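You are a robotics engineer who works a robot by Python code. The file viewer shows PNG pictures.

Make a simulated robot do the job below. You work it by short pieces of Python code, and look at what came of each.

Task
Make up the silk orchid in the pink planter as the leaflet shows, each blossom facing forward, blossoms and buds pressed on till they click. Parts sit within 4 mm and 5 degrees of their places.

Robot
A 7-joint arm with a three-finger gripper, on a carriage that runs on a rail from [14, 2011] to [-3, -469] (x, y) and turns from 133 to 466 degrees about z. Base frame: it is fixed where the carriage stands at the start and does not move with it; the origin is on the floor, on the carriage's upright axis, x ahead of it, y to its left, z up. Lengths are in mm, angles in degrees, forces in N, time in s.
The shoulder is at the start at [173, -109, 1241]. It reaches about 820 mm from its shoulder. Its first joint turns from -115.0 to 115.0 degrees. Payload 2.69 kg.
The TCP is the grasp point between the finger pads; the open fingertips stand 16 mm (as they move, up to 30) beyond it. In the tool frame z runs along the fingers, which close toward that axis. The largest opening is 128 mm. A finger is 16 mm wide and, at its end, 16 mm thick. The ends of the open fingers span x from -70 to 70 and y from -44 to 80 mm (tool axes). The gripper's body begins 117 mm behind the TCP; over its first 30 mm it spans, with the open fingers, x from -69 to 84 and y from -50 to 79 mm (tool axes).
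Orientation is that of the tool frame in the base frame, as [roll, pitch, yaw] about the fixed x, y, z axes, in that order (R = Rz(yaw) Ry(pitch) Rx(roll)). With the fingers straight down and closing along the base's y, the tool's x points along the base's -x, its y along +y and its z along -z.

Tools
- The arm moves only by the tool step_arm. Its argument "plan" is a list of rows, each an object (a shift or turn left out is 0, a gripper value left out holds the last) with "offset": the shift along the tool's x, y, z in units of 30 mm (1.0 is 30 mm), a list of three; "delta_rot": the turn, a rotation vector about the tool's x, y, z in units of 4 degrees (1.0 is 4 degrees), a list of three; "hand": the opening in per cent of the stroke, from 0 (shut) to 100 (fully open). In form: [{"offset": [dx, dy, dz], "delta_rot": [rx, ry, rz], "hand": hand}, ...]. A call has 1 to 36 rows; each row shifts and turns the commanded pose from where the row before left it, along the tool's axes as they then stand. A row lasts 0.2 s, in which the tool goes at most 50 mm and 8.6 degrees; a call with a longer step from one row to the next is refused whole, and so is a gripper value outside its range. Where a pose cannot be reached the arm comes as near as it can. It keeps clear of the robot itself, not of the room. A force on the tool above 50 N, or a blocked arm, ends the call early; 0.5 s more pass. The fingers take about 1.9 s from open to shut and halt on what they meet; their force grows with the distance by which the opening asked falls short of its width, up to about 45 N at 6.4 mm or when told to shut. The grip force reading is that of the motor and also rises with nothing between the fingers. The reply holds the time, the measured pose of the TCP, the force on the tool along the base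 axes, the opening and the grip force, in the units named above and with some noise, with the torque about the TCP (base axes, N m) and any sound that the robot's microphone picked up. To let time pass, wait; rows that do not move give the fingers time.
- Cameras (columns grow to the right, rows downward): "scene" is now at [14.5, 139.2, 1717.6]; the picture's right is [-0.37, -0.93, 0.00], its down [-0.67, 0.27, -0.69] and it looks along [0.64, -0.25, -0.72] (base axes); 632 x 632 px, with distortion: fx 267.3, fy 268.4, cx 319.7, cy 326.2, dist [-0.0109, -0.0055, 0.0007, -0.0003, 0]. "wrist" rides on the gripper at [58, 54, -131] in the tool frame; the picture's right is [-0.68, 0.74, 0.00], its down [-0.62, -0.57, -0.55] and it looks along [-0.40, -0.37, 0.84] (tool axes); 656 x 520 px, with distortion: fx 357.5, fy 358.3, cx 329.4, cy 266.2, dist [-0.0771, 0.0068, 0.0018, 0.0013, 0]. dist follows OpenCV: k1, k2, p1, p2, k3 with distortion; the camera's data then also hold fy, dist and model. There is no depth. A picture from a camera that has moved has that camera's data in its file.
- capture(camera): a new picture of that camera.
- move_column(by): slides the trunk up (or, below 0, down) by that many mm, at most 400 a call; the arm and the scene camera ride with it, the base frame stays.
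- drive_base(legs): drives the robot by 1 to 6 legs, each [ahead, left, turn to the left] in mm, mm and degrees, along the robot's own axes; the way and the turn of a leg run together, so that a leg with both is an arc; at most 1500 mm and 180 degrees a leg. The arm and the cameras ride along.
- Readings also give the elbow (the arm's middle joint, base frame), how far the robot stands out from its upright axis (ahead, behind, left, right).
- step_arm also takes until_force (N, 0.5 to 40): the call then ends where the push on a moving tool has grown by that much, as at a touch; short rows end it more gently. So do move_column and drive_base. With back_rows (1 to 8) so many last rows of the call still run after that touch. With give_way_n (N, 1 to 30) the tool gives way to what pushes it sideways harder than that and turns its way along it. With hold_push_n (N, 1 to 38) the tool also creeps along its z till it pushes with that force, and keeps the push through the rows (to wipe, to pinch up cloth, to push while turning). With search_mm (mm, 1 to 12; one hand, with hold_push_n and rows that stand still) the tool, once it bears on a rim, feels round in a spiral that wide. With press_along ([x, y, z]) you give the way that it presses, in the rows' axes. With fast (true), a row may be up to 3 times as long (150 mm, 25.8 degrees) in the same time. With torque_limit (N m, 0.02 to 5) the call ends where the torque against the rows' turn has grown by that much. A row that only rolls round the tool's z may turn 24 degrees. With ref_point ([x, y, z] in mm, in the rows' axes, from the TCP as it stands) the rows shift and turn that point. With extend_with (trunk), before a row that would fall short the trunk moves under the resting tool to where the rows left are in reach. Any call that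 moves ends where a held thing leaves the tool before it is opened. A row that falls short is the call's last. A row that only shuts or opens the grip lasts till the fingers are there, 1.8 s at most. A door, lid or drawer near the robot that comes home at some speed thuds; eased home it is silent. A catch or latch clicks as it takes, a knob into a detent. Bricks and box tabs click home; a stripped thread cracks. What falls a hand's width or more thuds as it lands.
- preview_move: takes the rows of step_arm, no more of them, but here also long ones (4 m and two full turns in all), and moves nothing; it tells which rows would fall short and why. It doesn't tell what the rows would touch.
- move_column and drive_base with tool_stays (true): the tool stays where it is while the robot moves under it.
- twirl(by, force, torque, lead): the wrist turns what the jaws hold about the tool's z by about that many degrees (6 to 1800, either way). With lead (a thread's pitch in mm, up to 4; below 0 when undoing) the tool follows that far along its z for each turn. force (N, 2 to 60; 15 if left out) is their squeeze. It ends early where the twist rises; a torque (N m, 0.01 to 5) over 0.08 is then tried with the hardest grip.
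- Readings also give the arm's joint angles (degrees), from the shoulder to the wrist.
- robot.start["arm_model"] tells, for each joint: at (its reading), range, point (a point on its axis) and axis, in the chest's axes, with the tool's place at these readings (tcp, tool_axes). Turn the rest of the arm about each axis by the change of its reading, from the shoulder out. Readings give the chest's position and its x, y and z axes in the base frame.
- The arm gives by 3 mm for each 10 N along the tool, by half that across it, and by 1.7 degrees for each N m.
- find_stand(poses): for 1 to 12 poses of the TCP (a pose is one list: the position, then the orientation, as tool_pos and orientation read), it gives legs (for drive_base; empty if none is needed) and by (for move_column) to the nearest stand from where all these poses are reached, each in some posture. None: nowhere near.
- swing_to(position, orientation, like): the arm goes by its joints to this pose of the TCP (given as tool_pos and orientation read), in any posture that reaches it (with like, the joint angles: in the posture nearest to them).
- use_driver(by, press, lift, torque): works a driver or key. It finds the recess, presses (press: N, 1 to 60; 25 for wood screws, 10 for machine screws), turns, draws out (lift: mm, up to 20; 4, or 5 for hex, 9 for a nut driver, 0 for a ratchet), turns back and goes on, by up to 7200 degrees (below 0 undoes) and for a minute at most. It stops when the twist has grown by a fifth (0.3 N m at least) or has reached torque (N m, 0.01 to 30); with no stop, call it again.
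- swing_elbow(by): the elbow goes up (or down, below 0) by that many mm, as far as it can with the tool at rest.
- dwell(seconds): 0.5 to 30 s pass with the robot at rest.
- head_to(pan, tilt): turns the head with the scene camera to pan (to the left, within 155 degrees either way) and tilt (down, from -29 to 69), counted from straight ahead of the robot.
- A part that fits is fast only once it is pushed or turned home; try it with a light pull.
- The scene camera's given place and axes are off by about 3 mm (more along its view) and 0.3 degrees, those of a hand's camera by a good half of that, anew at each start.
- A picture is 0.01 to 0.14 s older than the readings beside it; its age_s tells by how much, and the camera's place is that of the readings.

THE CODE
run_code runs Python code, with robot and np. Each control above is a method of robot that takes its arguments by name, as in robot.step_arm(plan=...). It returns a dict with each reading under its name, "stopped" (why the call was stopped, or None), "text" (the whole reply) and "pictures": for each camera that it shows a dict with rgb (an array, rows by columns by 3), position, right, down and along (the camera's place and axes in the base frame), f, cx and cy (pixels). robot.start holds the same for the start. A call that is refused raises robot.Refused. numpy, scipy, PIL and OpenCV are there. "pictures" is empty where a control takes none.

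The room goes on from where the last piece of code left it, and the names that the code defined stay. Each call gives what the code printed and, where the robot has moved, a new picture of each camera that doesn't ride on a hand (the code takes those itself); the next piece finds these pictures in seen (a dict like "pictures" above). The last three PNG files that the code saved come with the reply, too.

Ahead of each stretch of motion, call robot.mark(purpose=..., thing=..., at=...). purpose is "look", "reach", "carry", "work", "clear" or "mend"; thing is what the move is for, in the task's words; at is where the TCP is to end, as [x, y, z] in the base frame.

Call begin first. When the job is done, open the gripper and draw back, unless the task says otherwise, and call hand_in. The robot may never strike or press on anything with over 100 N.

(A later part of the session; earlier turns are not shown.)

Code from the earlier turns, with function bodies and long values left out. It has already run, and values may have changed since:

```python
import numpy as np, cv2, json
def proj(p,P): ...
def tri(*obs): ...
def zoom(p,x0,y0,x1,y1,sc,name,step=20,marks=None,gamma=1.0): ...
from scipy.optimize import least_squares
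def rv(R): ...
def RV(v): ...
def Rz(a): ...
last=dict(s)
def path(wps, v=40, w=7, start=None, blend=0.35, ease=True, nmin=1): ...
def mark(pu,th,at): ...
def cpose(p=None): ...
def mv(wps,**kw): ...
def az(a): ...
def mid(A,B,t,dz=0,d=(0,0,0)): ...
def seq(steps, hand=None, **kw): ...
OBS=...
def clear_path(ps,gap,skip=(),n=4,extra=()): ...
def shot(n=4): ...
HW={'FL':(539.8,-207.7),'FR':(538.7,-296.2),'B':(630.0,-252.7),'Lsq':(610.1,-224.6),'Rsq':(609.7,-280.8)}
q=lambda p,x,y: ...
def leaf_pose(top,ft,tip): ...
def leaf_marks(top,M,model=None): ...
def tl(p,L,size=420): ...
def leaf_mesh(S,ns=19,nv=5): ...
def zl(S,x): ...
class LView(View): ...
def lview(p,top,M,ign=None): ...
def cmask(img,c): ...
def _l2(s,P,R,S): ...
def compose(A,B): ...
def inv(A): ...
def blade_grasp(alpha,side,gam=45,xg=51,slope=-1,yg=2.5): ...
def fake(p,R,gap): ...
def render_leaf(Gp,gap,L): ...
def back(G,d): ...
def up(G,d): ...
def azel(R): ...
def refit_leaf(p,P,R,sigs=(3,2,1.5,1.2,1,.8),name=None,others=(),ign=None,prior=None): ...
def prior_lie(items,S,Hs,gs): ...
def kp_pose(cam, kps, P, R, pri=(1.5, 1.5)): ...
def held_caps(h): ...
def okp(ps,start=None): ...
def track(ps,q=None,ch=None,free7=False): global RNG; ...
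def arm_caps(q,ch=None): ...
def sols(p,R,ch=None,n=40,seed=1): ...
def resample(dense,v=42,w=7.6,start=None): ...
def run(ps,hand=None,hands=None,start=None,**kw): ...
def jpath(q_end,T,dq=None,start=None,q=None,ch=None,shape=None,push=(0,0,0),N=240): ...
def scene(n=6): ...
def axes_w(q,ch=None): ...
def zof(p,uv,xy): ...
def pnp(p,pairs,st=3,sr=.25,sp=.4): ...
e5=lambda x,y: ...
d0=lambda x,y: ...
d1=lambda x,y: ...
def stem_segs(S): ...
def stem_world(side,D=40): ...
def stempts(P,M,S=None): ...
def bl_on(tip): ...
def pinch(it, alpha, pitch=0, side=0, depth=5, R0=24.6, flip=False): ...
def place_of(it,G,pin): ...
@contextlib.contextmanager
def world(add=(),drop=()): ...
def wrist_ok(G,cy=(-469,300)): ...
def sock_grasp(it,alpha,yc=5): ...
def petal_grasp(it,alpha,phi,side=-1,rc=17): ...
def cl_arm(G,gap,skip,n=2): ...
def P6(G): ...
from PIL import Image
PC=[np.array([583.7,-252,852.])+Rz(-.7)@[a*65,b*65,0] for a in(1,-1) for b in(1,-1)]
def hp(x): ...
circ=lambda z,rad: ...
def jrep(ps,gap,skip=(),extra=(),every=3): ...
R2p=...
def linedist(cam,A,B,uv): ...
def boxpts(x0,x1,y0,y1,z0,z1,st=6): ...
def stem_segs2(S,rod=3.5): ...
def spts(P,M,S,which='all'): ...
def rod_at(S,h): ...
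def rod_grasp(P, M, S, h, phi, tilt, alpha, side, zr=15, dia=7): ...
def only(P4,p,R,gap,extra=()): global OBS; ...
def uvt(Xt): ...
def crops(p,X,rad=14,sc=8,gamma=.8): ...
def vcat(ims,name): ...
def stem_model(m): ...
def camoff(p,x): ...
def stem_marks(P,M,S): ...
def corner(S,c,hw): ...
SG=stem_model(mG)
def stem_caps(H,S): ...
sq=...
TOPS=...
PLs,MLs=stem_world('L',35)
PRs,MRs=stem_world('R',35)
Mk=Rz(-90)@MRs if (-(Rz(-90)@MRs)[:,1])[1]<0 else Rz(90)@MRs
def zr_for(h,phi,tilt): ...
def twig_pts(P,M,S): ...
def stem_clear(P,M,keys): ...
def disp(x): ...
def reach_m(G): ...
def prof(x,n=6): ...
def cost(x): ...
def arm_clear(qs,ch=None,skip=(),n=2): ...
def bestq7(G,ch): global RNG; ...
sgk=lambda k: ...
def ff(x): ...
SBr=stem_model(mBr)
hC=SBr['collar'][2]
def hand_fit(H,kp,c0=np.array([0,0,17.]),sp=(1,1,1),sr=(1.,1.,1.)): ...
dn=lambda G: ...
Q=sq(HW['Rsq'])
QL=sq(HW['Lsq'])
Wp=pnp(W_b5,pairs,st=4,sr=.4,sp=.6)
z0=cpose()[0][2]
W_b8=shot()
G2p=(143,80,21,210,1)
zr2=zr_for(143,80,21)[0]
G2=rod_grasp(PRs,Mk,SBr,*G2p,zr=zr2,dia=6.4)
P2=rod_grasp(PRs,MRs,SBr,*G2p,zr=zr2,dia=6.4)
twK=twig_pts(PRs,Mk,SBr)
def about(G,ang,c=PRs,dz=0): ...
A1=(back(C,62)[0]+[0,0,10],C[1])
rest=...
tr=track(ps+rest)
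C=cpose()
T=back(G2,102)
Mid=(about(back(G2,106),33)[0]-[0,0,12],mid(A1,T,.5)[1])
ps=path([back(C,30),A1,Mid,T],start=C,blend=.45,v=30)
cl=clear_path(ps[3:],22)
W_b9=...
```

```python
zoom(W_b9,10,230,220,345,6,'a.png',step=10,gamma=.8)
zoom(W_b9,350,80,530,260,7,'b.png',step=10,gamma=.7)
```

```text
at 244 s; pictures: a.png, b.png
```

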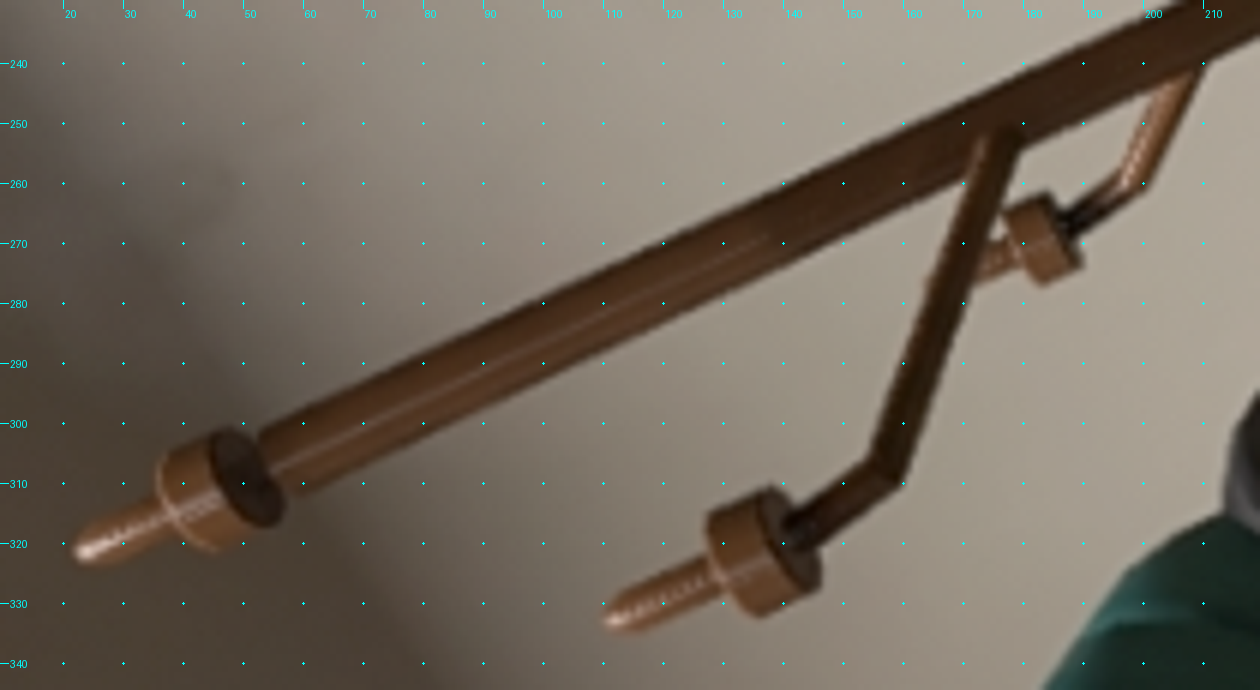

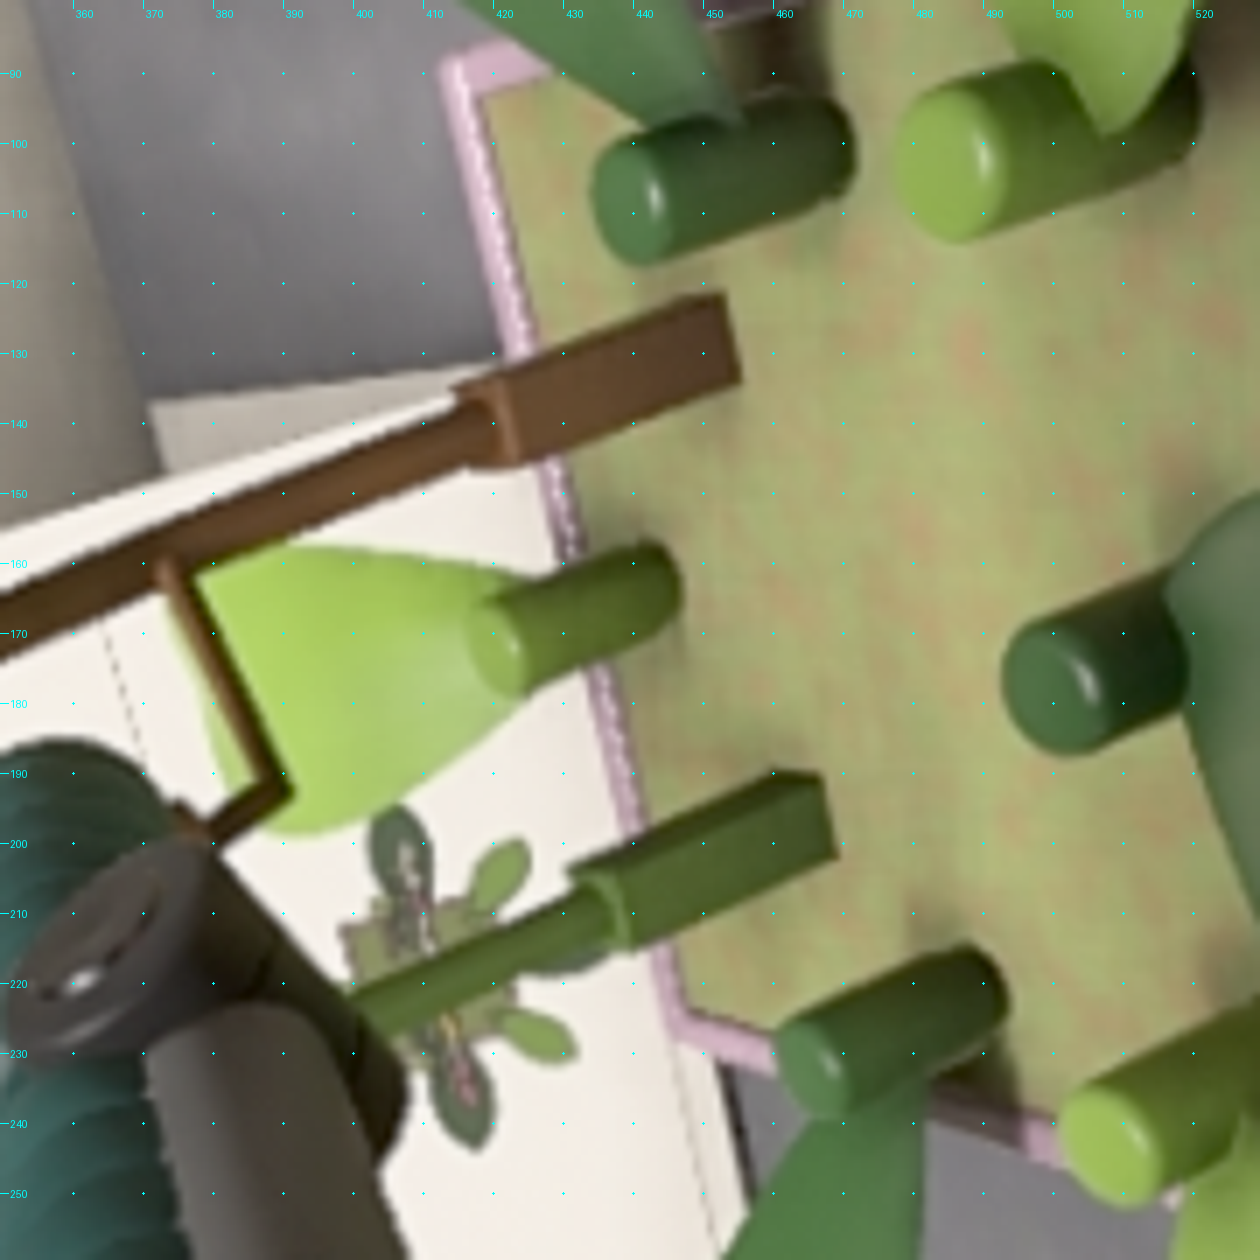

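```python
pairs=[(Q[2],(453,121.3)),(Q[3],(455.5,134.2)),(QL[2],(466.7,190)),(QL[3],(469.3,202)),(TOPS['FR'],(485,103)),(TOPS['F'],(499.5,177)),(TOPS['B'],(420,171.5)),(TOPS['L'],(465.3,232)),(TOPS['FL'],(507.7,243)),(PC[1]+[-.5,.5,0],(412.5,88)),(PC[0]+[-.5,-.5,0],(446,226.5))]
Wb9=pnp(W_b9,pairs,st=4,sr=.35,sp=.6)
print('R top',tri((Wb9,(439.7,108.3)),(Wp,(613,270.3)),(R2p,(414.3,173.5))),'L top',tri((Wb9,(465.3,232)),(Wp,(508.5,267))))
def stand_fit(cams,P,M,sp=(.5,.5,.4),sr=(1.,1.,2.),camsig=(1.,.15),verbose=True):
    # cams: [(picture, [(point in the stem frame, uv, sigma)])]; the stem pivots in its hole
    c0=P+M@np.array([0,0,17.])
    def hp(x): Rr=RV(x[3:6]); return c0+Rr@(P-c0)+x[:3],Rr@M
    def ff(x):
        P_,M_=hp(x); r=[]
        for i,(cam,kp) in enumerate(cams):
            X=np.array([k[0] for k in kp],float);U=np.array([k[1] for k in kp],float);Sg=np.array([k[2] for k in kp])[:,None]
            r+=list(((proj(camoff(cam,x[6+6*i:12+6*i]),X@M_.T+P_)-U)/Sg).ravel())
        ff.n=len(r); return np.r_[r,x[:3]/sp,x[3:6]/sr,x[6:]/np.tile([camsig[0]]*3+[camsig[1]]*3,len(cams))]
    rr=least_squares(ff,np.zeros(6+6*len(cams)),loss='soft_l1')
    if verbose: print('stand fit',rr.x.round(2),rr.fun[:ff.n].round(1))
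    return hp(rr.x),[camoff(c[0],rr.x[6+6*i:12+6*i]) for i,c in enumerate(cams)]
kp=[(SBr[k],uv,.6*sgk(k)*(2 if k in('tip','ct') else 1)) for k,uv in dict(tip=(21.8,322),ct=(46,311),t5=(110,333.7),c5=(136.7,321.4),e5=(157.5,308),j5=(177,249.3),c4=(183.2,269.2),e4=(198.5,259.7),j4=(209.5,234.5),e1=(389,192),j1=(372,157.8)).items()]
kp+=[((4.75,-4.75,hC),(421,133.3),.5),((4.75,4.75,hC),(423.7,146),.5),((-4.75,-4.75,hC),(414,134.8),.5),((-4.75,4.75,hC),(416.5,146.3),.5)]
(Pk,Mk2),(Wb9f,)=stand_fit([(Wb9,kp)],PRs,Mk)
G2t=rod_grasp(Pk,Mk2,SBr,*G2p,zr=zr2,dia=6.4); print(G2t[0]-G2[0],'true - reading',Wb9f['tool'][0]-W_b9['tool'][0])
```

```text
pnp [ 7.93  1.45  1.58  0.02  0.49 -0.02] res px [ 0.6 -1.5  1.  -0.5  1.1 -0.2  0.8  0.  -0.3  0.3 -1.5  0.7 -0.5  0.2 -0.  -1.2 -0.  -0.1 -0.1  0.3 -1.1  1.3] sd [1.01 1.08 1.46]
R top (array([ 583.65, -298.62,  873.61]), array([0.15, 0.07, 0.14])) L top (array([ 585.37, -205.66,  873.63]), array([0.04, 0.04]))
stand fit [ 0.18  0.03  0.07 -0.27 -0.94  0.38 -0.89 -0.13 -0.5  -0.01  0.16 -0.01] [ 0.6 -0.7 -0.1 -0.5  0.4 -0.4 -0.9  0.3  0.2  2.4  0.3 -0.1 -0.9  0.5  0.2  1.8  0.3 -0.8  0.6  1.5  0.8  0.5 -0.7  0.1  0.1 -0.2 -0.2 -1.2  0.9
  0.1]
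[-1.94  0.51 -0.26] true - reading [ 6.74  1.26 -0.52]
at 244 s; pictures: none, as the robot has not moved
```

```python
TOPS.update(R=(583.4,-298.5,873.7),L=(584.6,-205.7,873.7),F=(537.3,-251.6,873.7),B=(630,-252.7,874.))
ERR=compose(W_b9['tool'],inv(Wb9f['tool'])); Gr=compose(ERR,G2t); x9=np.r_[Wb9f['position']-W_b9['position'],rv(Wb9f['tool'][1]@W_b9['tool'][1].T)]
twK=twig_pts(Pk,Mk2,SBr); print([only(twK,*back(G2t,d_),22)[0] for d_ in(0,15,30,45,60,70,80)])
r=mv([back(Gr,68)],v=14)
W_b10=shot(); cg=camoff(W_b10,x9)
zoom(cg,60,80,560,380,2.6,'a.png',step=20,gamma=.8,marks=proj(cg,np.r_[stem_marks(Pk,Mk2,SBr),list(TOPS.values()),Q]))
```

```text
[2.9, 4.1, 4.1, 4.1, 7.9, 12.8, 14.2]
t 244.7 pos [521.5, -271.7, 984.1] ori [-111.6, -25.9, -90.5] F [0.1, 0.7, 0.1] T [0.0, -0.01, 0.0] gap 22.1 gf 0.1 
 q [40.2, -115.3, 63.5, 106.0, 114.4, -83.4, -104.6] chest [-3.2, -465.7, 1203.7]  
  >> joints allow a turn about the tool's z of: [290.0, -110.0]
 err [ 2.76  0.02 -1.02] [-0.32  0.01  0.1 ]
 cam-err [ 3.41 -0.3  -1.07] [-0.39  0.03  0.18]
at 245 s; pictures: scene, a.png
```

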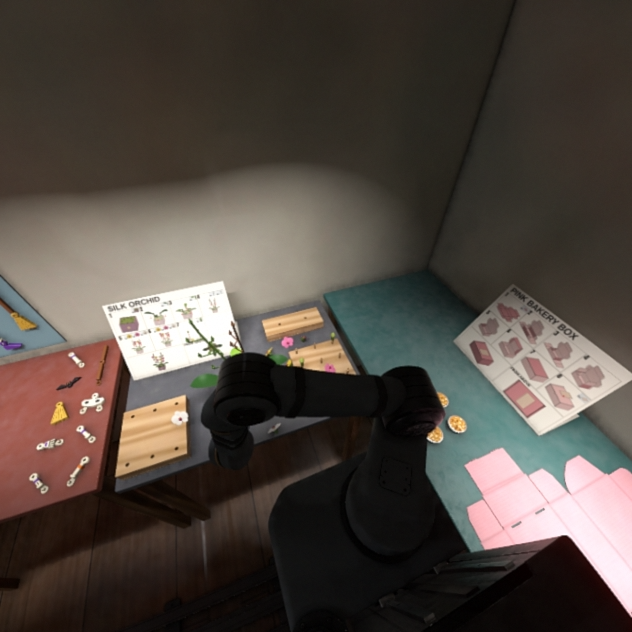

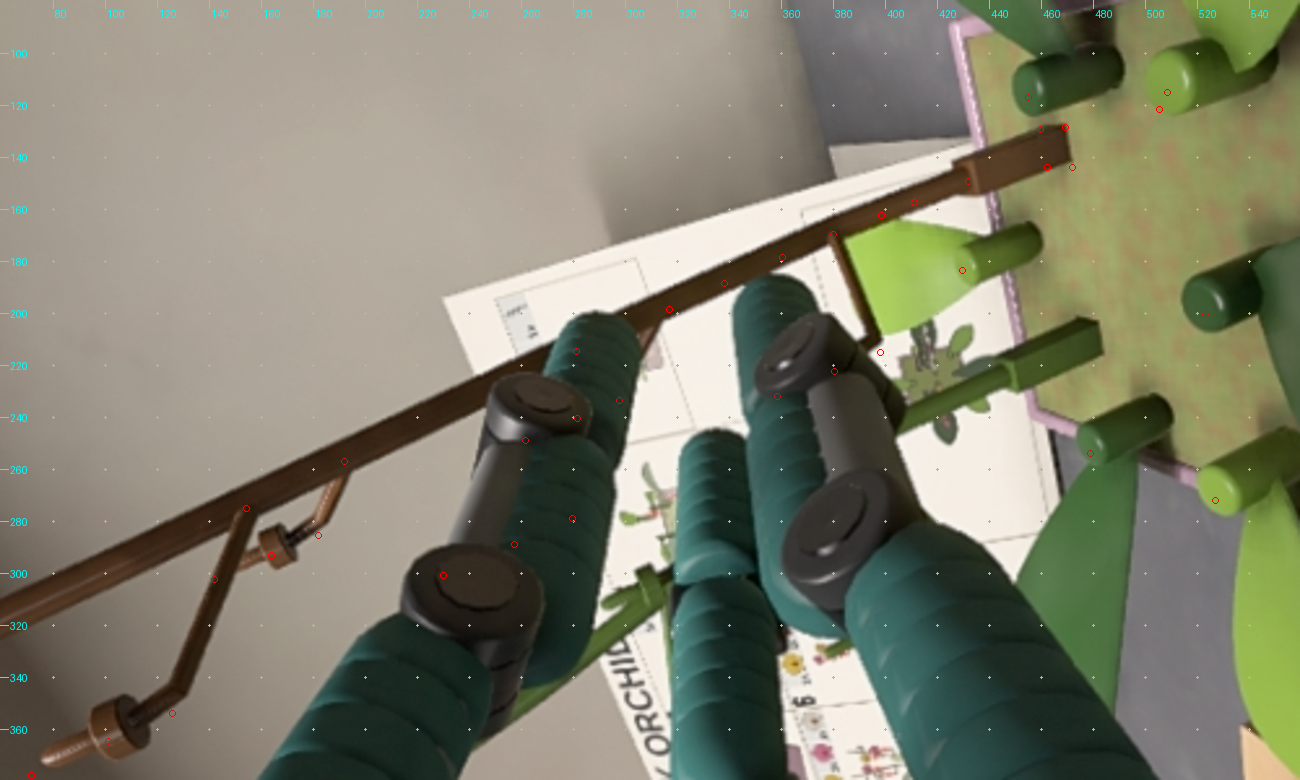

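```python
vcat([zoom(W_b10,65,250,205,380,6,None,step=10,gamma=.8)],'a.png'); zoom(W_b10,370,115,490,235,8,'b.png',step=10,gamma=.7)
```

```text
at 245 s; pictures: a.png, b.png
```

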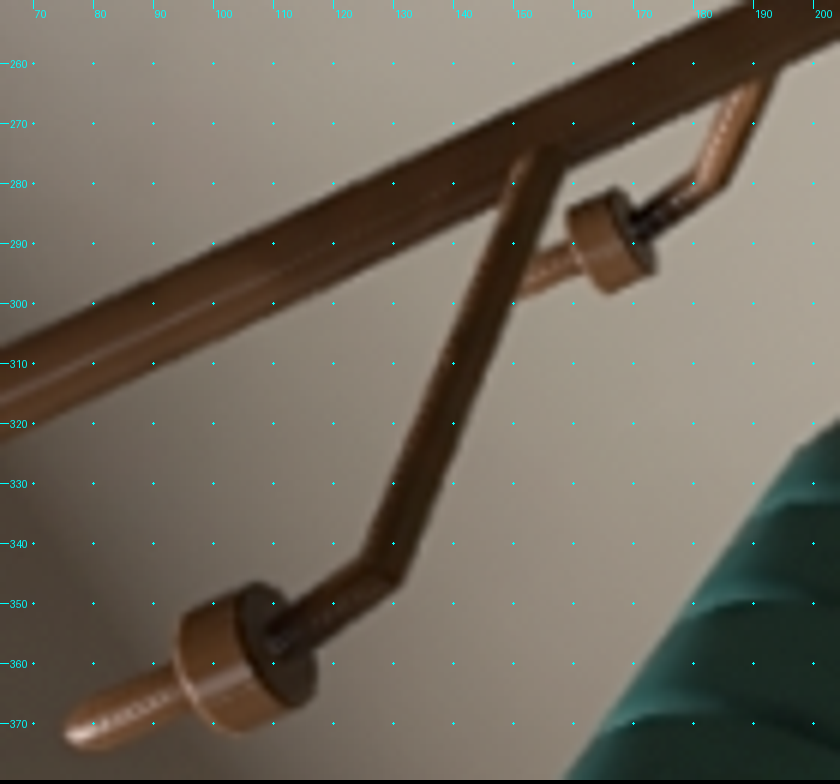

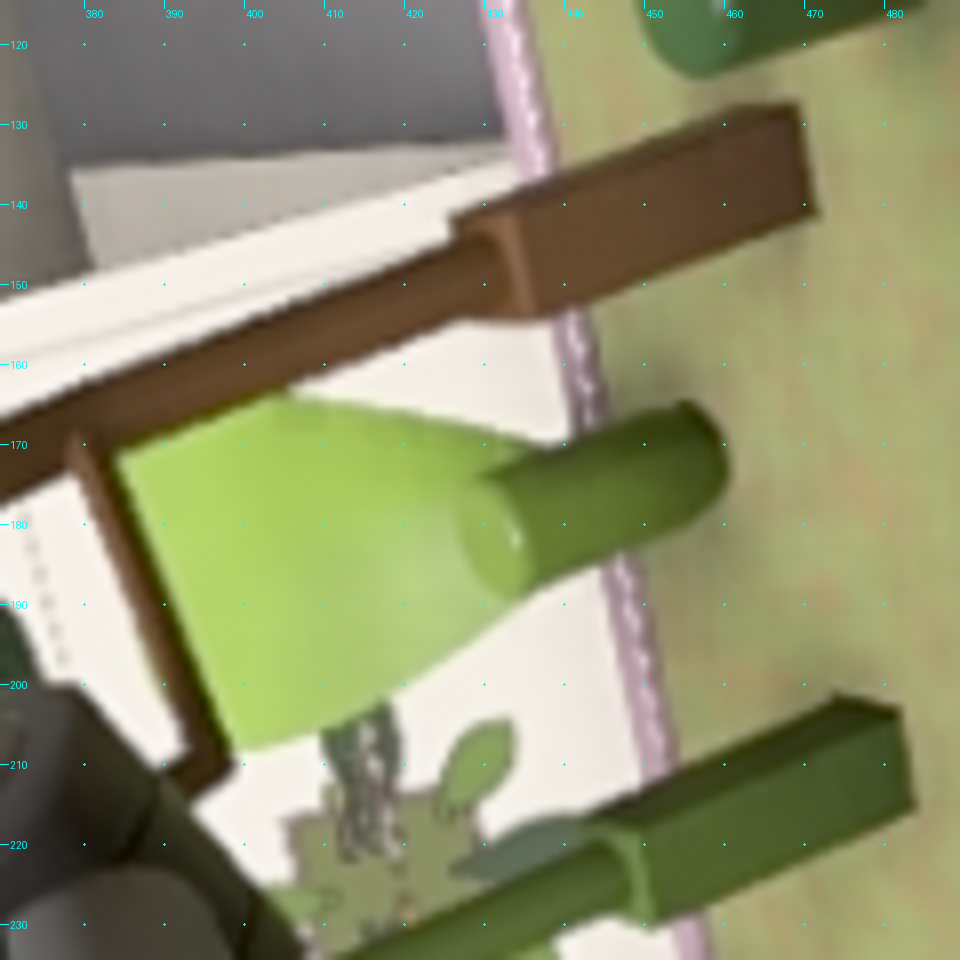

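```python
kp10=[(SBr[k],uv) for k,uv in dict(t5=(75,372.3),c5=(105.3,359),e5=(128.5,344.5),j5=(155.5,272.3),c4=(166.3,289.6),e4=(183,279),j4=(192.5,255),e1=(396,209.5),j1=(379,167)).items()]
kp10+=[((4.75,-4.75,hC),(433.3,140)),((4.75,4.75,hC),(436.5,154.7)),((-4.75,-4.75,hC),(425.5,141.7))]
Wb10=pnp(cg,[(Pk+Mk2@np.array(X),uv) for X,uv in kp10]+[(Q[2],(469.3,127.3)),(Q[3],(472,141.5)),(QL[2],(482.2,202.7)),(QL[3],(484.3,215.3))],st=3,sr=.2,sp=.6)
d_=G2t[0]-Wb10['tool'][0]; zt=G2t[1][:,2]; lat=d_-zt*(d_@zt); dr=rv(G2t[1]@Wb10['tool'][1].T); print(d_,lat,d_@zt,dr)
x10=np.r_[Wb10['position']-W_b10['position'],rv(Wb10['tool'][1]@W_b10['tool'][1].T)]
L_=d_@zt-24
r=seq([{'d':lat+zt*4,'r':dr}]+[zt*(L_-4)/8]*8,until_force=3)
W_b11=shot(); cg=camoff(W_b11,x10); print('left',G2t[1].T@(G2t[0]-cg['tool'][0]))
zoom(cg,60,100,560,400,2.6,'a.png',step=20,gamma=.8,marks=proj(cg,np.r_[stem_marks(Pk,Mk2,SBr),list(TOPS.values()),Q]))
```

```text
pnp [-2.94  0.92 -0.82  0.25 -0.41 -0.04] res px [ 0.1 -0.5 -1.3  0.1 -0.2  3.8  0.5 -0.6 -0.6  0.   0.6  3.   0.7 -1.2  1.   2.4  0.4  0.3  0.3  0.   0.1 -0.7  0.5 -1.3 -1.1 -1.2 -1.1 -0.  -0.8
  0.4 -0.7  1. ] sd [0.48 0.65 1.25]
[ 62.   -12.13 -22.9 ] [-0.1  -0.78  0.11] 67.19488398623443 [ 0.14  0.38 -0.15]
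t 247.0 pos [560.2, -276.6, 970.2] ori [-112.1, -25.7, -90.2] F [0.4, 0.2, -0.1] T [-0.02, -0.01, 0.0] gap 22.1 gf 0.1 
 q [40.2, -108.9, 66.1, 103.1, 107.4, -81.3, -105.7] chest [-3.2, -465.6, 1203.7]  
  >> joints allow a turn about the tool's z of: [300.0, -110.0]
left [ 3.02  0.64 27.25]
at 247 s; pictures: scene, a.png
```

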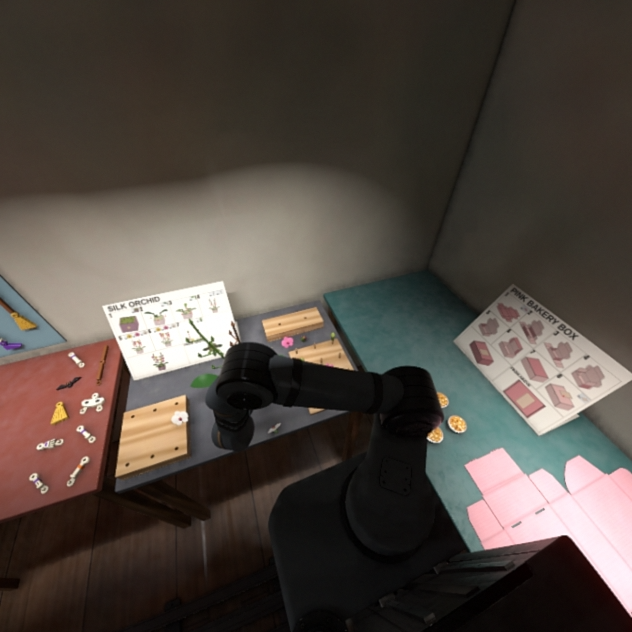

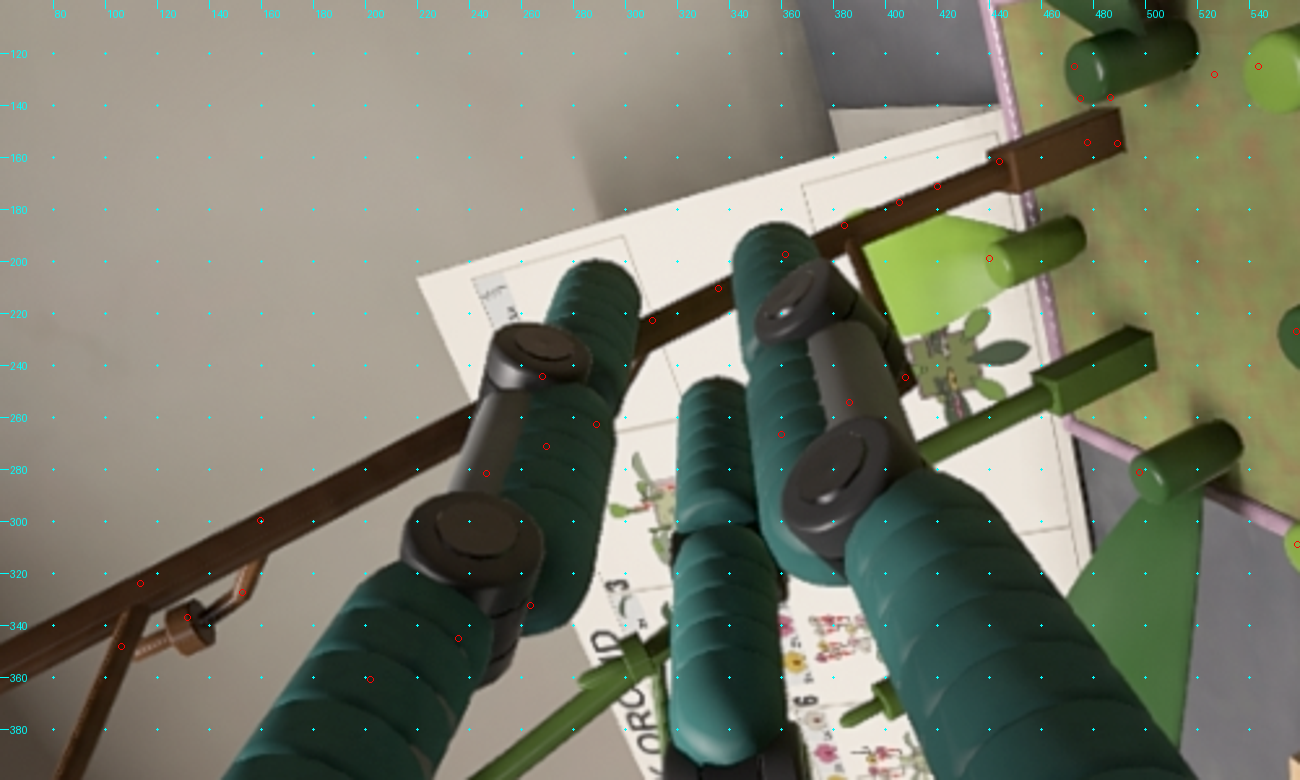

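```python
vcat([zoom(W_b11,90,295,180,365,9,None,step=10,gamma=.8),zoom(W_b11,375,130,515,265,6,None,step=10,gamma=.7)],'a.png')
```

```text
at 247 s; pictures: a.png
```

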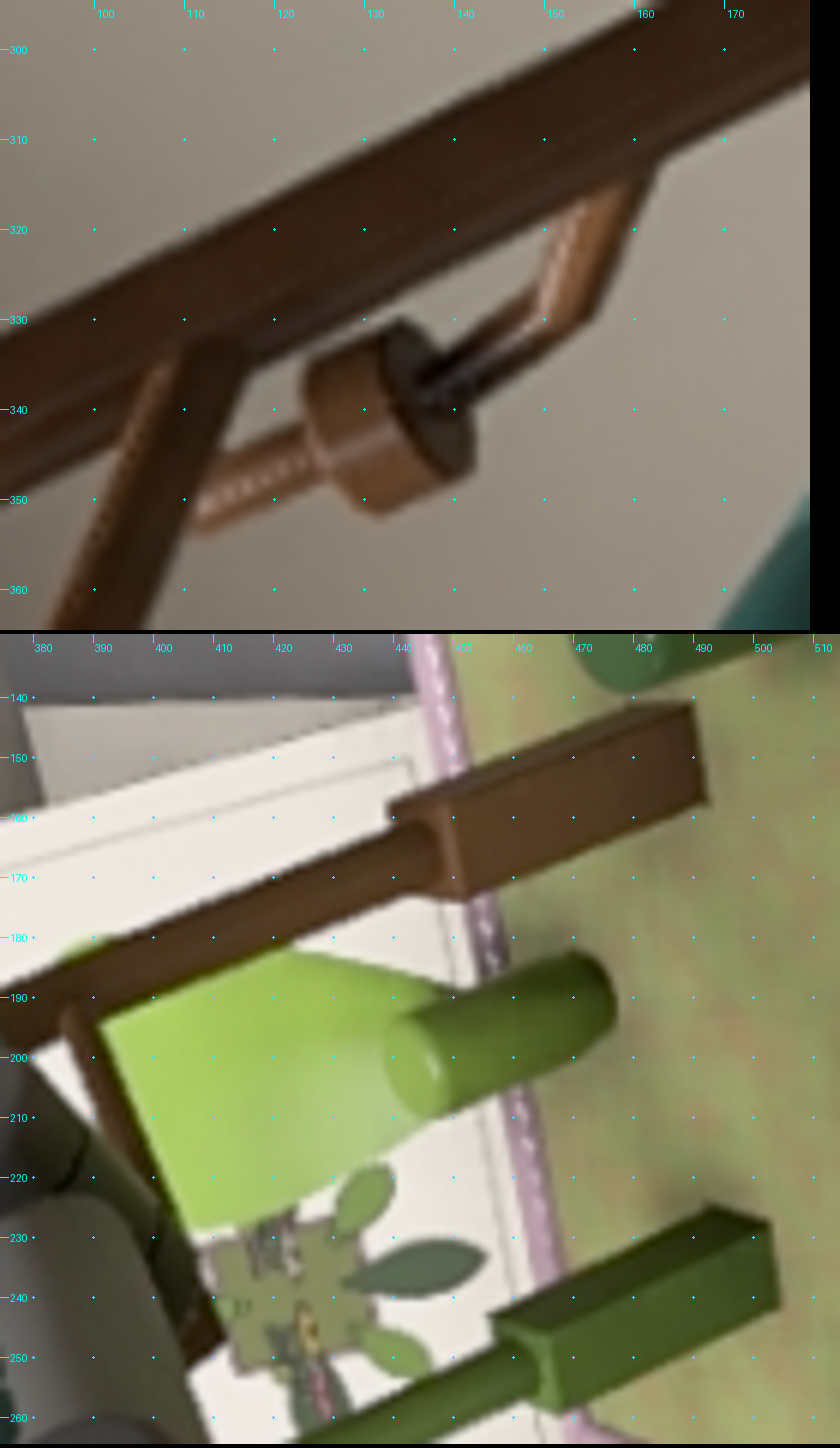

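```python
kp11=[(SBr[k],uv) for k,uv in dict(j5=(113.5,329),c4=(132.7,340.8),j4=(161,304.5),j1=(385.5,189)).items()]
kp11+=[((4.75,-4.75,hC),(448,156.5)),((4.75,4.75,hC),(452,173.7)),((-4.75,-4.75,hC),(438.7,158))]
Wb11=pnp(cg,[(Pk+Mk2@np.array(X),uv) for X,uv in kp11]+[(Q[2],(490,141)),(Q[3],(492.7,157.7)),(QL[2],(502.7,227.5)),(QL[3],(504.7,241.5))],st=2.5,sr=.15,sp=.6)
d_=G2t[0]-Wb11['tool'][0]; lat=d_-zt*(d_@zt); print(d_,lat,d_@zt,'along n',lat@(G2t[1]@az(210)))
x11=np.r_[Wb11['position']-W_b11['position'],rv(Wb11['tool'][1]@W_b11['tool'][1].T)]
r=seq([lat+zt*3]+[zt*(d_@zt-3)/6]*6,until_force=3)
W_b12=shot(); cg=camoff(W_b12,x11); print('left',G2t[1].T@(G2t[0]-cg['tool'][0]))
zoom(cg,60,120,560,420,2.6,'a.png',step=20,gamma=.8,marks=proj(cg,np.r_[stem_marks(Pk,Mk2,SBr),list(TOPS.values()),Q]))
```

```text
pnp [ 1.38 -1.58 -0.53 -0.01 -0.11 -0.06] res px [ 0.7 -0.1 -0.2  0.3 -0.4 -0.   0.5  0.6  1.1  0.4  0.5 -0.7  0.8 -1.4 -1.1 -1.  -1.   0.  -0.5  0.1 -0.5  0.9] sd [0.4  0.49 0.68]
[23.45 -5.84 -8.29] [-0.12 -1.53  0.44] 25.494766917280025 along n -1.5013662333499012
t 248.9 pos [583.4, -283.5, 962.0] ori [-112.1, -25.7, -90.2] F [0.5, 0.4, -0.6] T [0.0, 0.03, -0.01] gap 22.1 gf 0.0 
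 q [41.4, -106.0, 68.1, 100.3, 103.3, -80.1, -106.9] chest [-3.2, -465.7, 1203.6]  
  >> joints allow a turn about the tool's z of: [300.0, -100.0]
left [-1.03  0.53 -1.33]
at 249 s; pictures: scene, a.png
```

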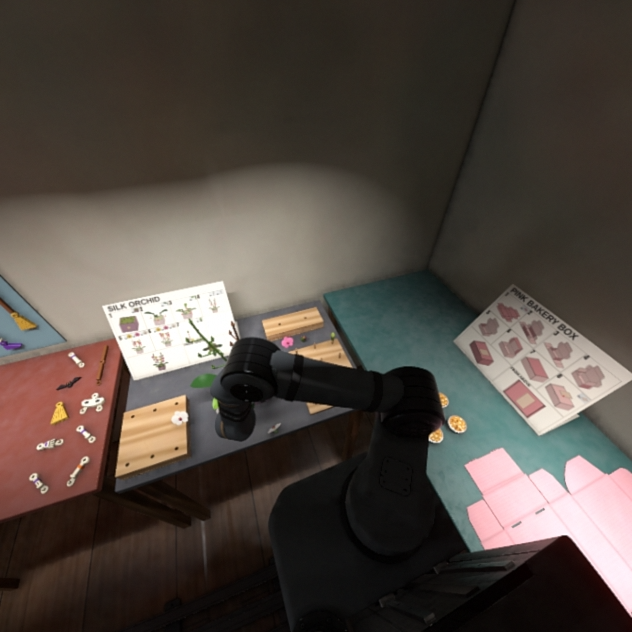

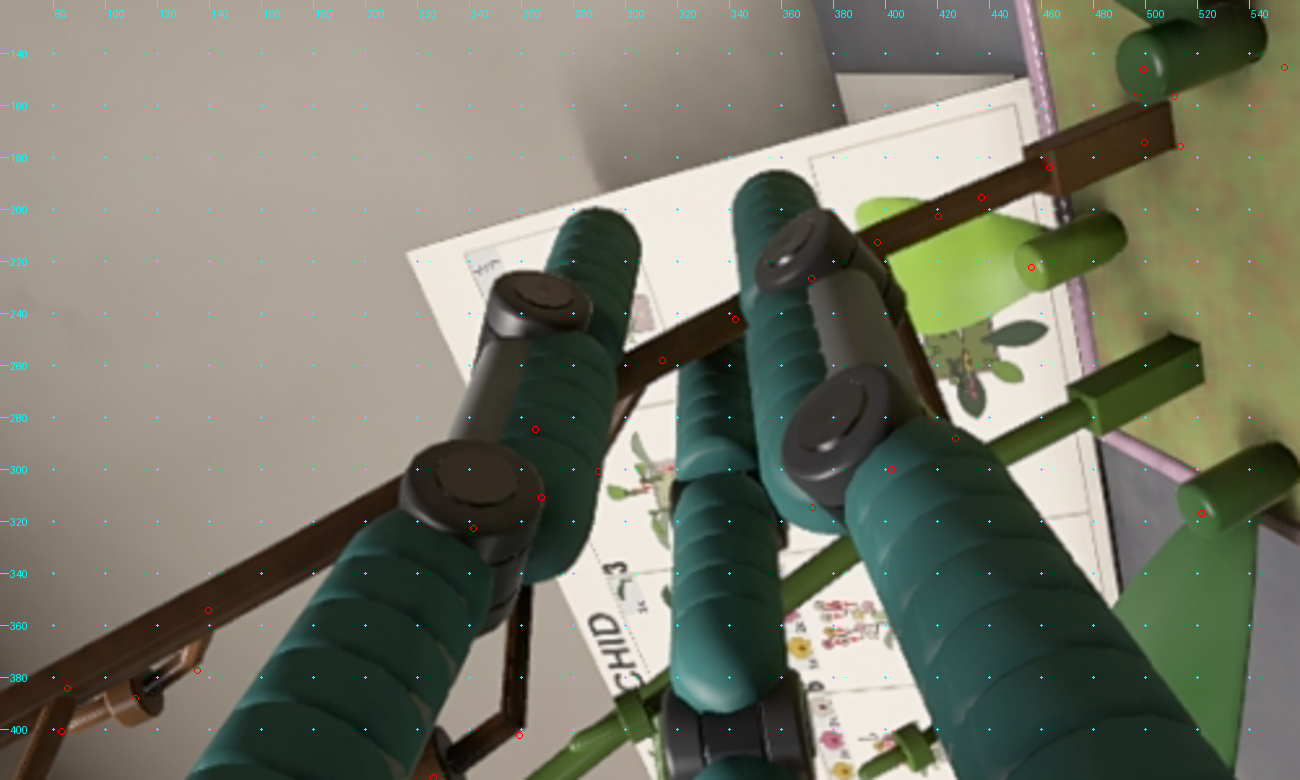

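```python
HK0=compose(inv(cg['tool']),(Pk,Mk2))
seq([{'g':4}])
W_b13=shot(); cg=camoff(W_b13,x11)
zoom(cg,60,120,560,420,2.6,'a.png',step=20,gamma=.8,marks=proj(cg,np.r_[stem_marks(Pk,Mk2,SBr),list(TOPS.values()),Q]))
```

```text
t 249.8 pos [583.5, -283.5, 961.9] ori [-112.2, -25.3, -90.2] F [0.0, -0.2, 0.0] T [0.0, 0.06, 0.01] gap 12.3 gf 35.7 
 q [41.7, -106.1, 68.0, 100.3, 103.0, -80.0, -106.4] chest [-3.1, -465.6, 1203.6]  
  >> mean force: [-0.08, 0.13, 0.16]
  >> joints allow a turn about the tool's z of: [300.0, -100.0]
at 250 s; pictures: scene, a.png
```

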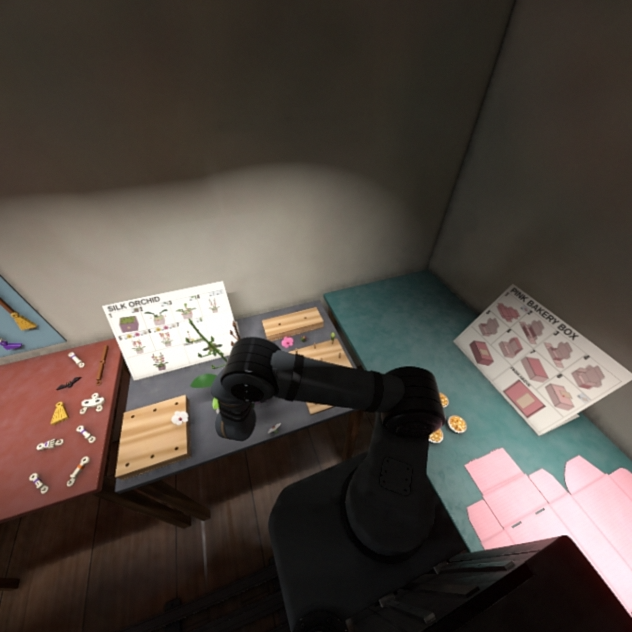

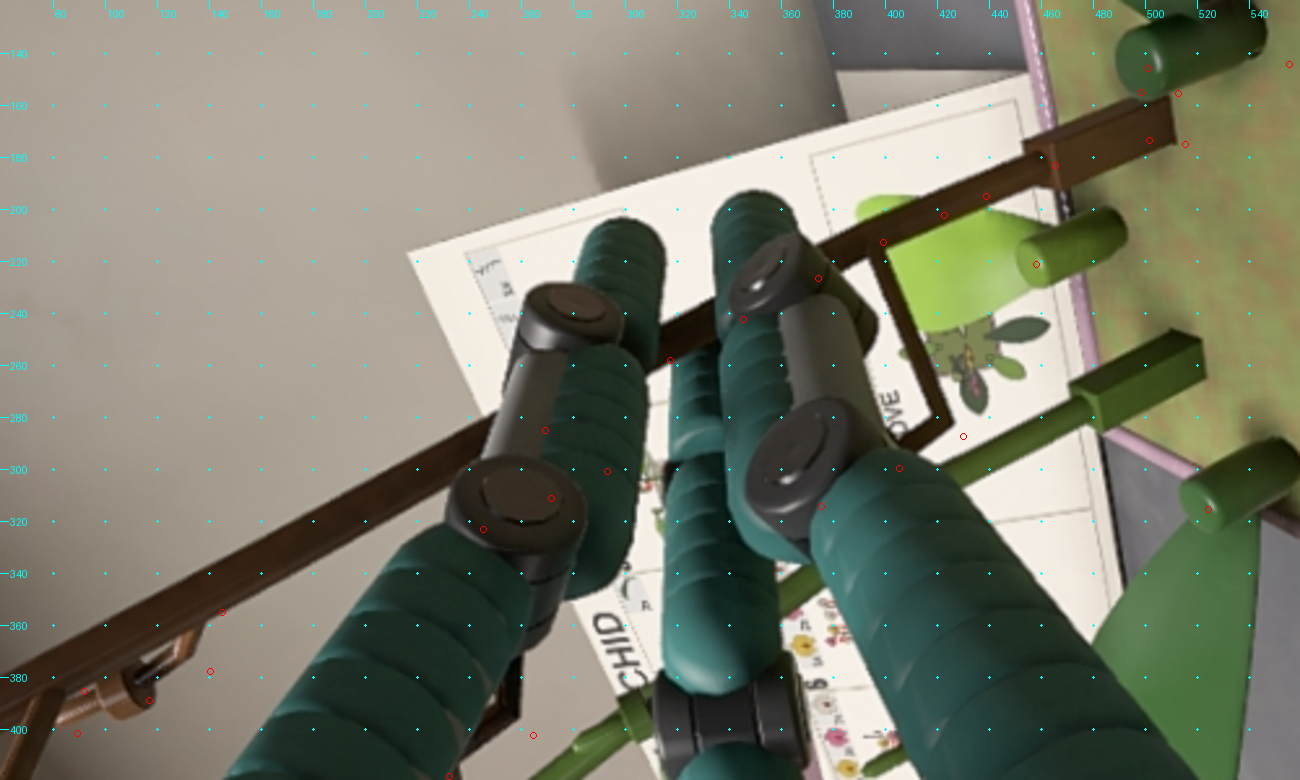

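```python
OBS.pop('stemK',None); scK=stem_caps(HK0,SBr); C=cpose(); ftR=compose(C,HK0)[0]
arc=[about(C,a_,c=ftR,dz=52) for a_ in np.linspace(0,90,15)[1:]]; print(clear_path(arc,12,extra=scK,n=4))
mark('carry','brown stem',P2[0])
r=seq([(0,0,2.5)]+[(0,0,4.5)]*8,until_force=4)
if not r['stopped']:
    ps=resample([about(C,0,c=ftR,dz=44)]+[about(C,a_,c=ftR,dz=52-8*np.exp(-a_/4)) for a_ in np.linspace(0,90,46)[1:]],v=20,w=7); ok,tx=okp(ps,cpose()); print(len(ps),tx)
    if ok:
        r=run(ps); W_b14=shot(); S_b14=scene(); Pw,Mw=compose(W_b14['tool'],HK0)
        zoom(W_b14,0,0,656,520,2,'a.png',step=20,gamma=.8,marks=proj(W_b14,np.r_[stem_marks(Pw,Mw,SBr),sq(HW['Rsq']),PC,list(TOPS.values())]))
        zoom(W_b14,440,60,656,300,5,'b.png',step=10,gamma=.7)
```

```text
[(13.0, 'planter', 'stem', 0), (15.0, 'leafR', 'stem', 0), (25.8, 'leafB', 'stem', 0), (34.2, 'stemL', 'k1_210', 0)]
t 251.0 pos [582.6, -282.8, 968.0] ori [-112.1, -25.3, -90.3] F [-0.3, -0.3, 2.0] T [-0.02, 0.03, -0.02] gap 11.6 gf 34.3 
 q [41.5, -106.2, 66.8, 101.2, 103.3, -80.1, -106.7] chest [-3.2, -465.7, 1203.7] STOP stopped in row 4: the force on the tool changed by as much as was asked; the commanded pose now lies on the row's line, as far along as the tool got
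  >> joints allow a turn about the tool's z of: [300.0, -100.0]
  >> stopped in row 4: the force on the tool changed by as much as was asked; the commanded pose now lies on the row's line, as far along as the tool got
at 251 s; pictures: scene
```

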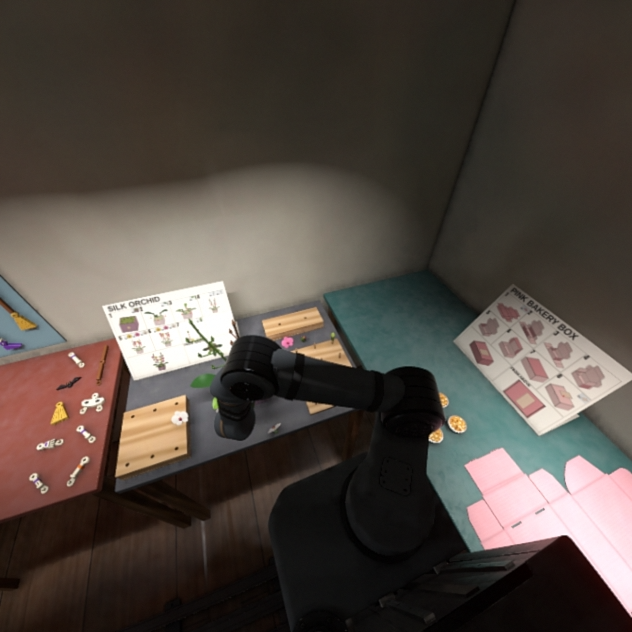

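```python
W_b14=shot(); S_b14=scene()
a=zoom(W_b13,380,110,560,330,3.5,None,step=10,gamma=.7); b=zoom(W_b14,380,110,560,330,3.5,None,step=10,gamma=.7)
im=Image.new('RGB',(1264,770)); im.paste(a,(0,0)); im.paste(b,(634,0)); im.save('a.png')
a=zoom(W_b13,40,300,220,460,3.5,None,step=10,gamma=.7); b=zoom(W_b14,40,300,220,460,3.5,None,step=10,gamma=.7)
im=Image.new('RGB',(1264,560)); im.paste(a,(0,0)); im.paste(b,(634,0)); im.save('b.png')
print(W_b14['tool'][0]-W_b13['tool'][0]); print(last['text'])
```

```text
[-1.32  2.16  5.11]
time_s: 251.0
tool_pos: [582.6, -282.8, 968.0]
orientation: [-112.1, -25.3, -90.3]
force: [-0.3, -0.3, 2.0]
ft_torque: [-0.02, 0.03, -0.02]
finger_gap: 11.6
gripper_force: 34.3
joint angles: [41.5, -106.2, 66.8, 101.2, 103.3, -80.1, -106.7]
elbow: [292.1, -312.2, 1286.7]
joints allow a turn about the tool's z of: [300.0, -100.0]
trunk travel left (down, up): [-820.0, 170.0]
robot x, y, heading: [-6.9, -462.2, 1.3]
stands out: [623.0, 218.0, 2690.0, 218.0]
chest position: [-3.2, -465.7, 1203.7]
chest axes: [[0.9998, 0.0216, 0.0], [-0.0216, 0.9998, 0.0001], [0.0, -0.0001, 1.0]]
head pan, tilt: [-21.6, 46.4]
stopped in row 4: the force on the tool changed by as much as was asked; the commanded pose now lies on the row's line, as far along as the tool got
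at 251 s; pictures: a.png, b.png
```

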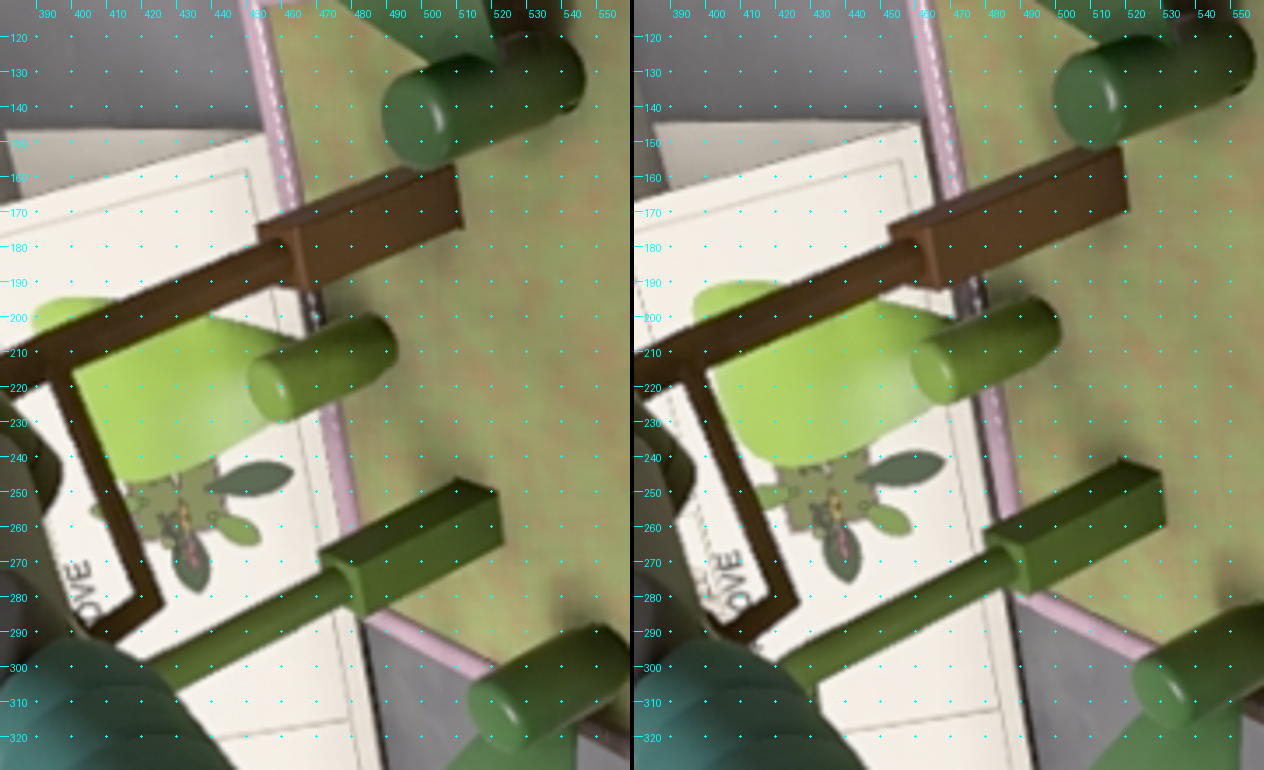

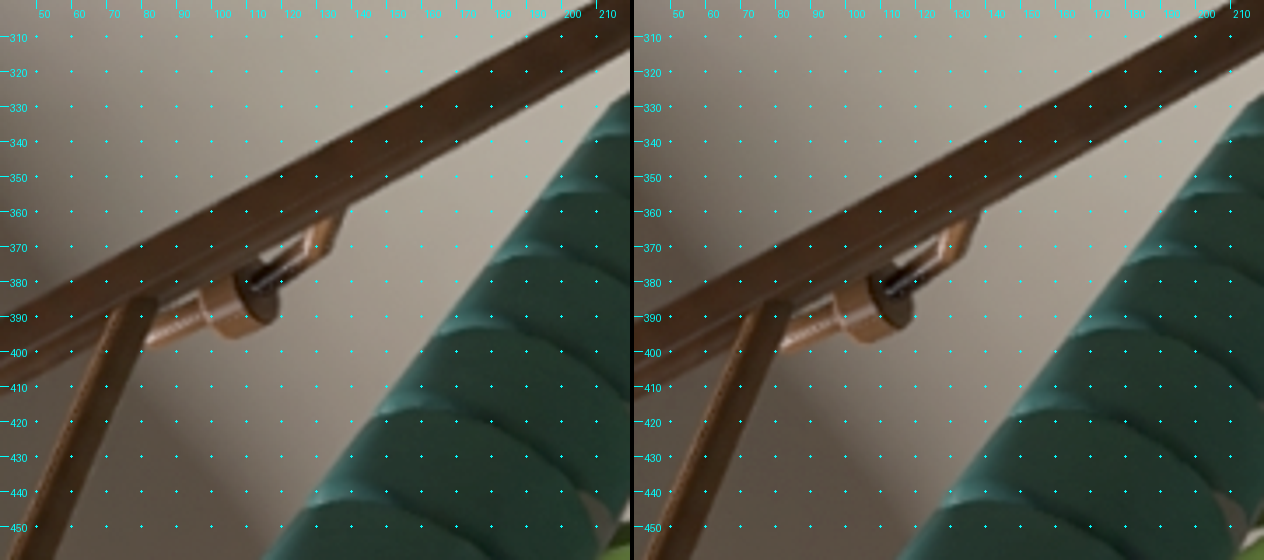

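```python
zA=W_b13['tool'][0][2]
r=seq([(-.3,-1.,1.5)]+[(0,0,3)]*11,until_force=4.5); print('up',cpose()[0][2]-zA)
```

```text
t 253.8 pos [584.3, -283.4, 1001.3] ori [-112.0, -25.3, -90.3] F [0.5, -0.3, 0.9] T [0.02, 0.01, -0.04] gap 11.6 gf 34.4 
 q [41.6, -106.1, 60.8, 104.7, 104.0, -79.6, -109.6] chest [-3.2, -465.7, 1203.6]  
  >> joints allow a turn about the tool's z of: [300.0, -100.0]
up 38.498948579802914
at 254 s; pictures: scene
```

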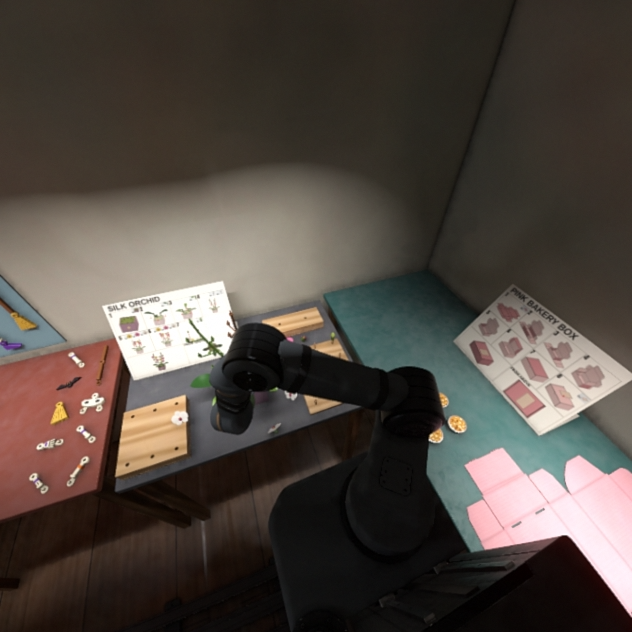

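```python
W_b15=shot(); zoom(W_b15,500,110,600,180,12,'c.png',step=10,gamma=.6)
C=cpose(); ftR=compose(C,HK0)[0]; print(ftR)
endf=np.array([*HW['Rsq'],866.])-[1,4,0]
def arcp(t): 
    G=about(C,90*t,c=ftR,dz=0); return (G[0]+(endf-ftR)*[t,t,0]+[0,0,(endf[2]-ftR[2])*(1-np.exp(-t*14))],G[1])
ps=resample([up(C,4)]+[arcp(t) for t in np.linspace(0,1,60)[2:]],v=20,w=7); ok,tx=okp(ps,C); print(len(ps),tx,clear_path(ps[1:],12,extra=scK,n=4))
if ok:
    r=run(ps); W_b16=shot(); S_b16=scene(); Pw,Mw=compose(W_b16['tool'],HK0)
    zoom(W_b16,0,0,656,520,2,'a.png',step=20,gamma=.8,marks=proj(W_b16,np.r_[stem_marks(Pw,Mw,SBr),sq(HW['Rsq']),PC,list(TOPS.values())]))
    zoom(W_b16,440,60,656,300,5,'b.png',step=10,gamma=.7)
```

```text
[ 604.86 -281.87  855.42]
15 every row is in reach [(7.2, 'planter', 'stem', 0), (14.7, 'leafR', 'stem', 0), (25.9, 'leafB', 'stem', 0), (35.0, 'stemL', 'k1_210', 0)]
t 257.2 pos [610.6, -305.3, 1012.3] ori [-112.3, -24.9, -0.4] F [0.2, -0.2, 0.2] T [-0.03, -0.02, -0.04] gap 11.6 gf 33.5 
 q [50.4, -52.0, 62.6, 91.3, -65.4, -78.3, -66.6] chest [-2.9, -465.9, 1201.9]  
  >> joints allow a turn about the tool's z of: [240.0, -160.0]
 cam-err [-0.91  0.08  1.98] [-0.31  0.14 -0.27]
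at 257 s; pictures: scene, c.png, a.png, b.png
```

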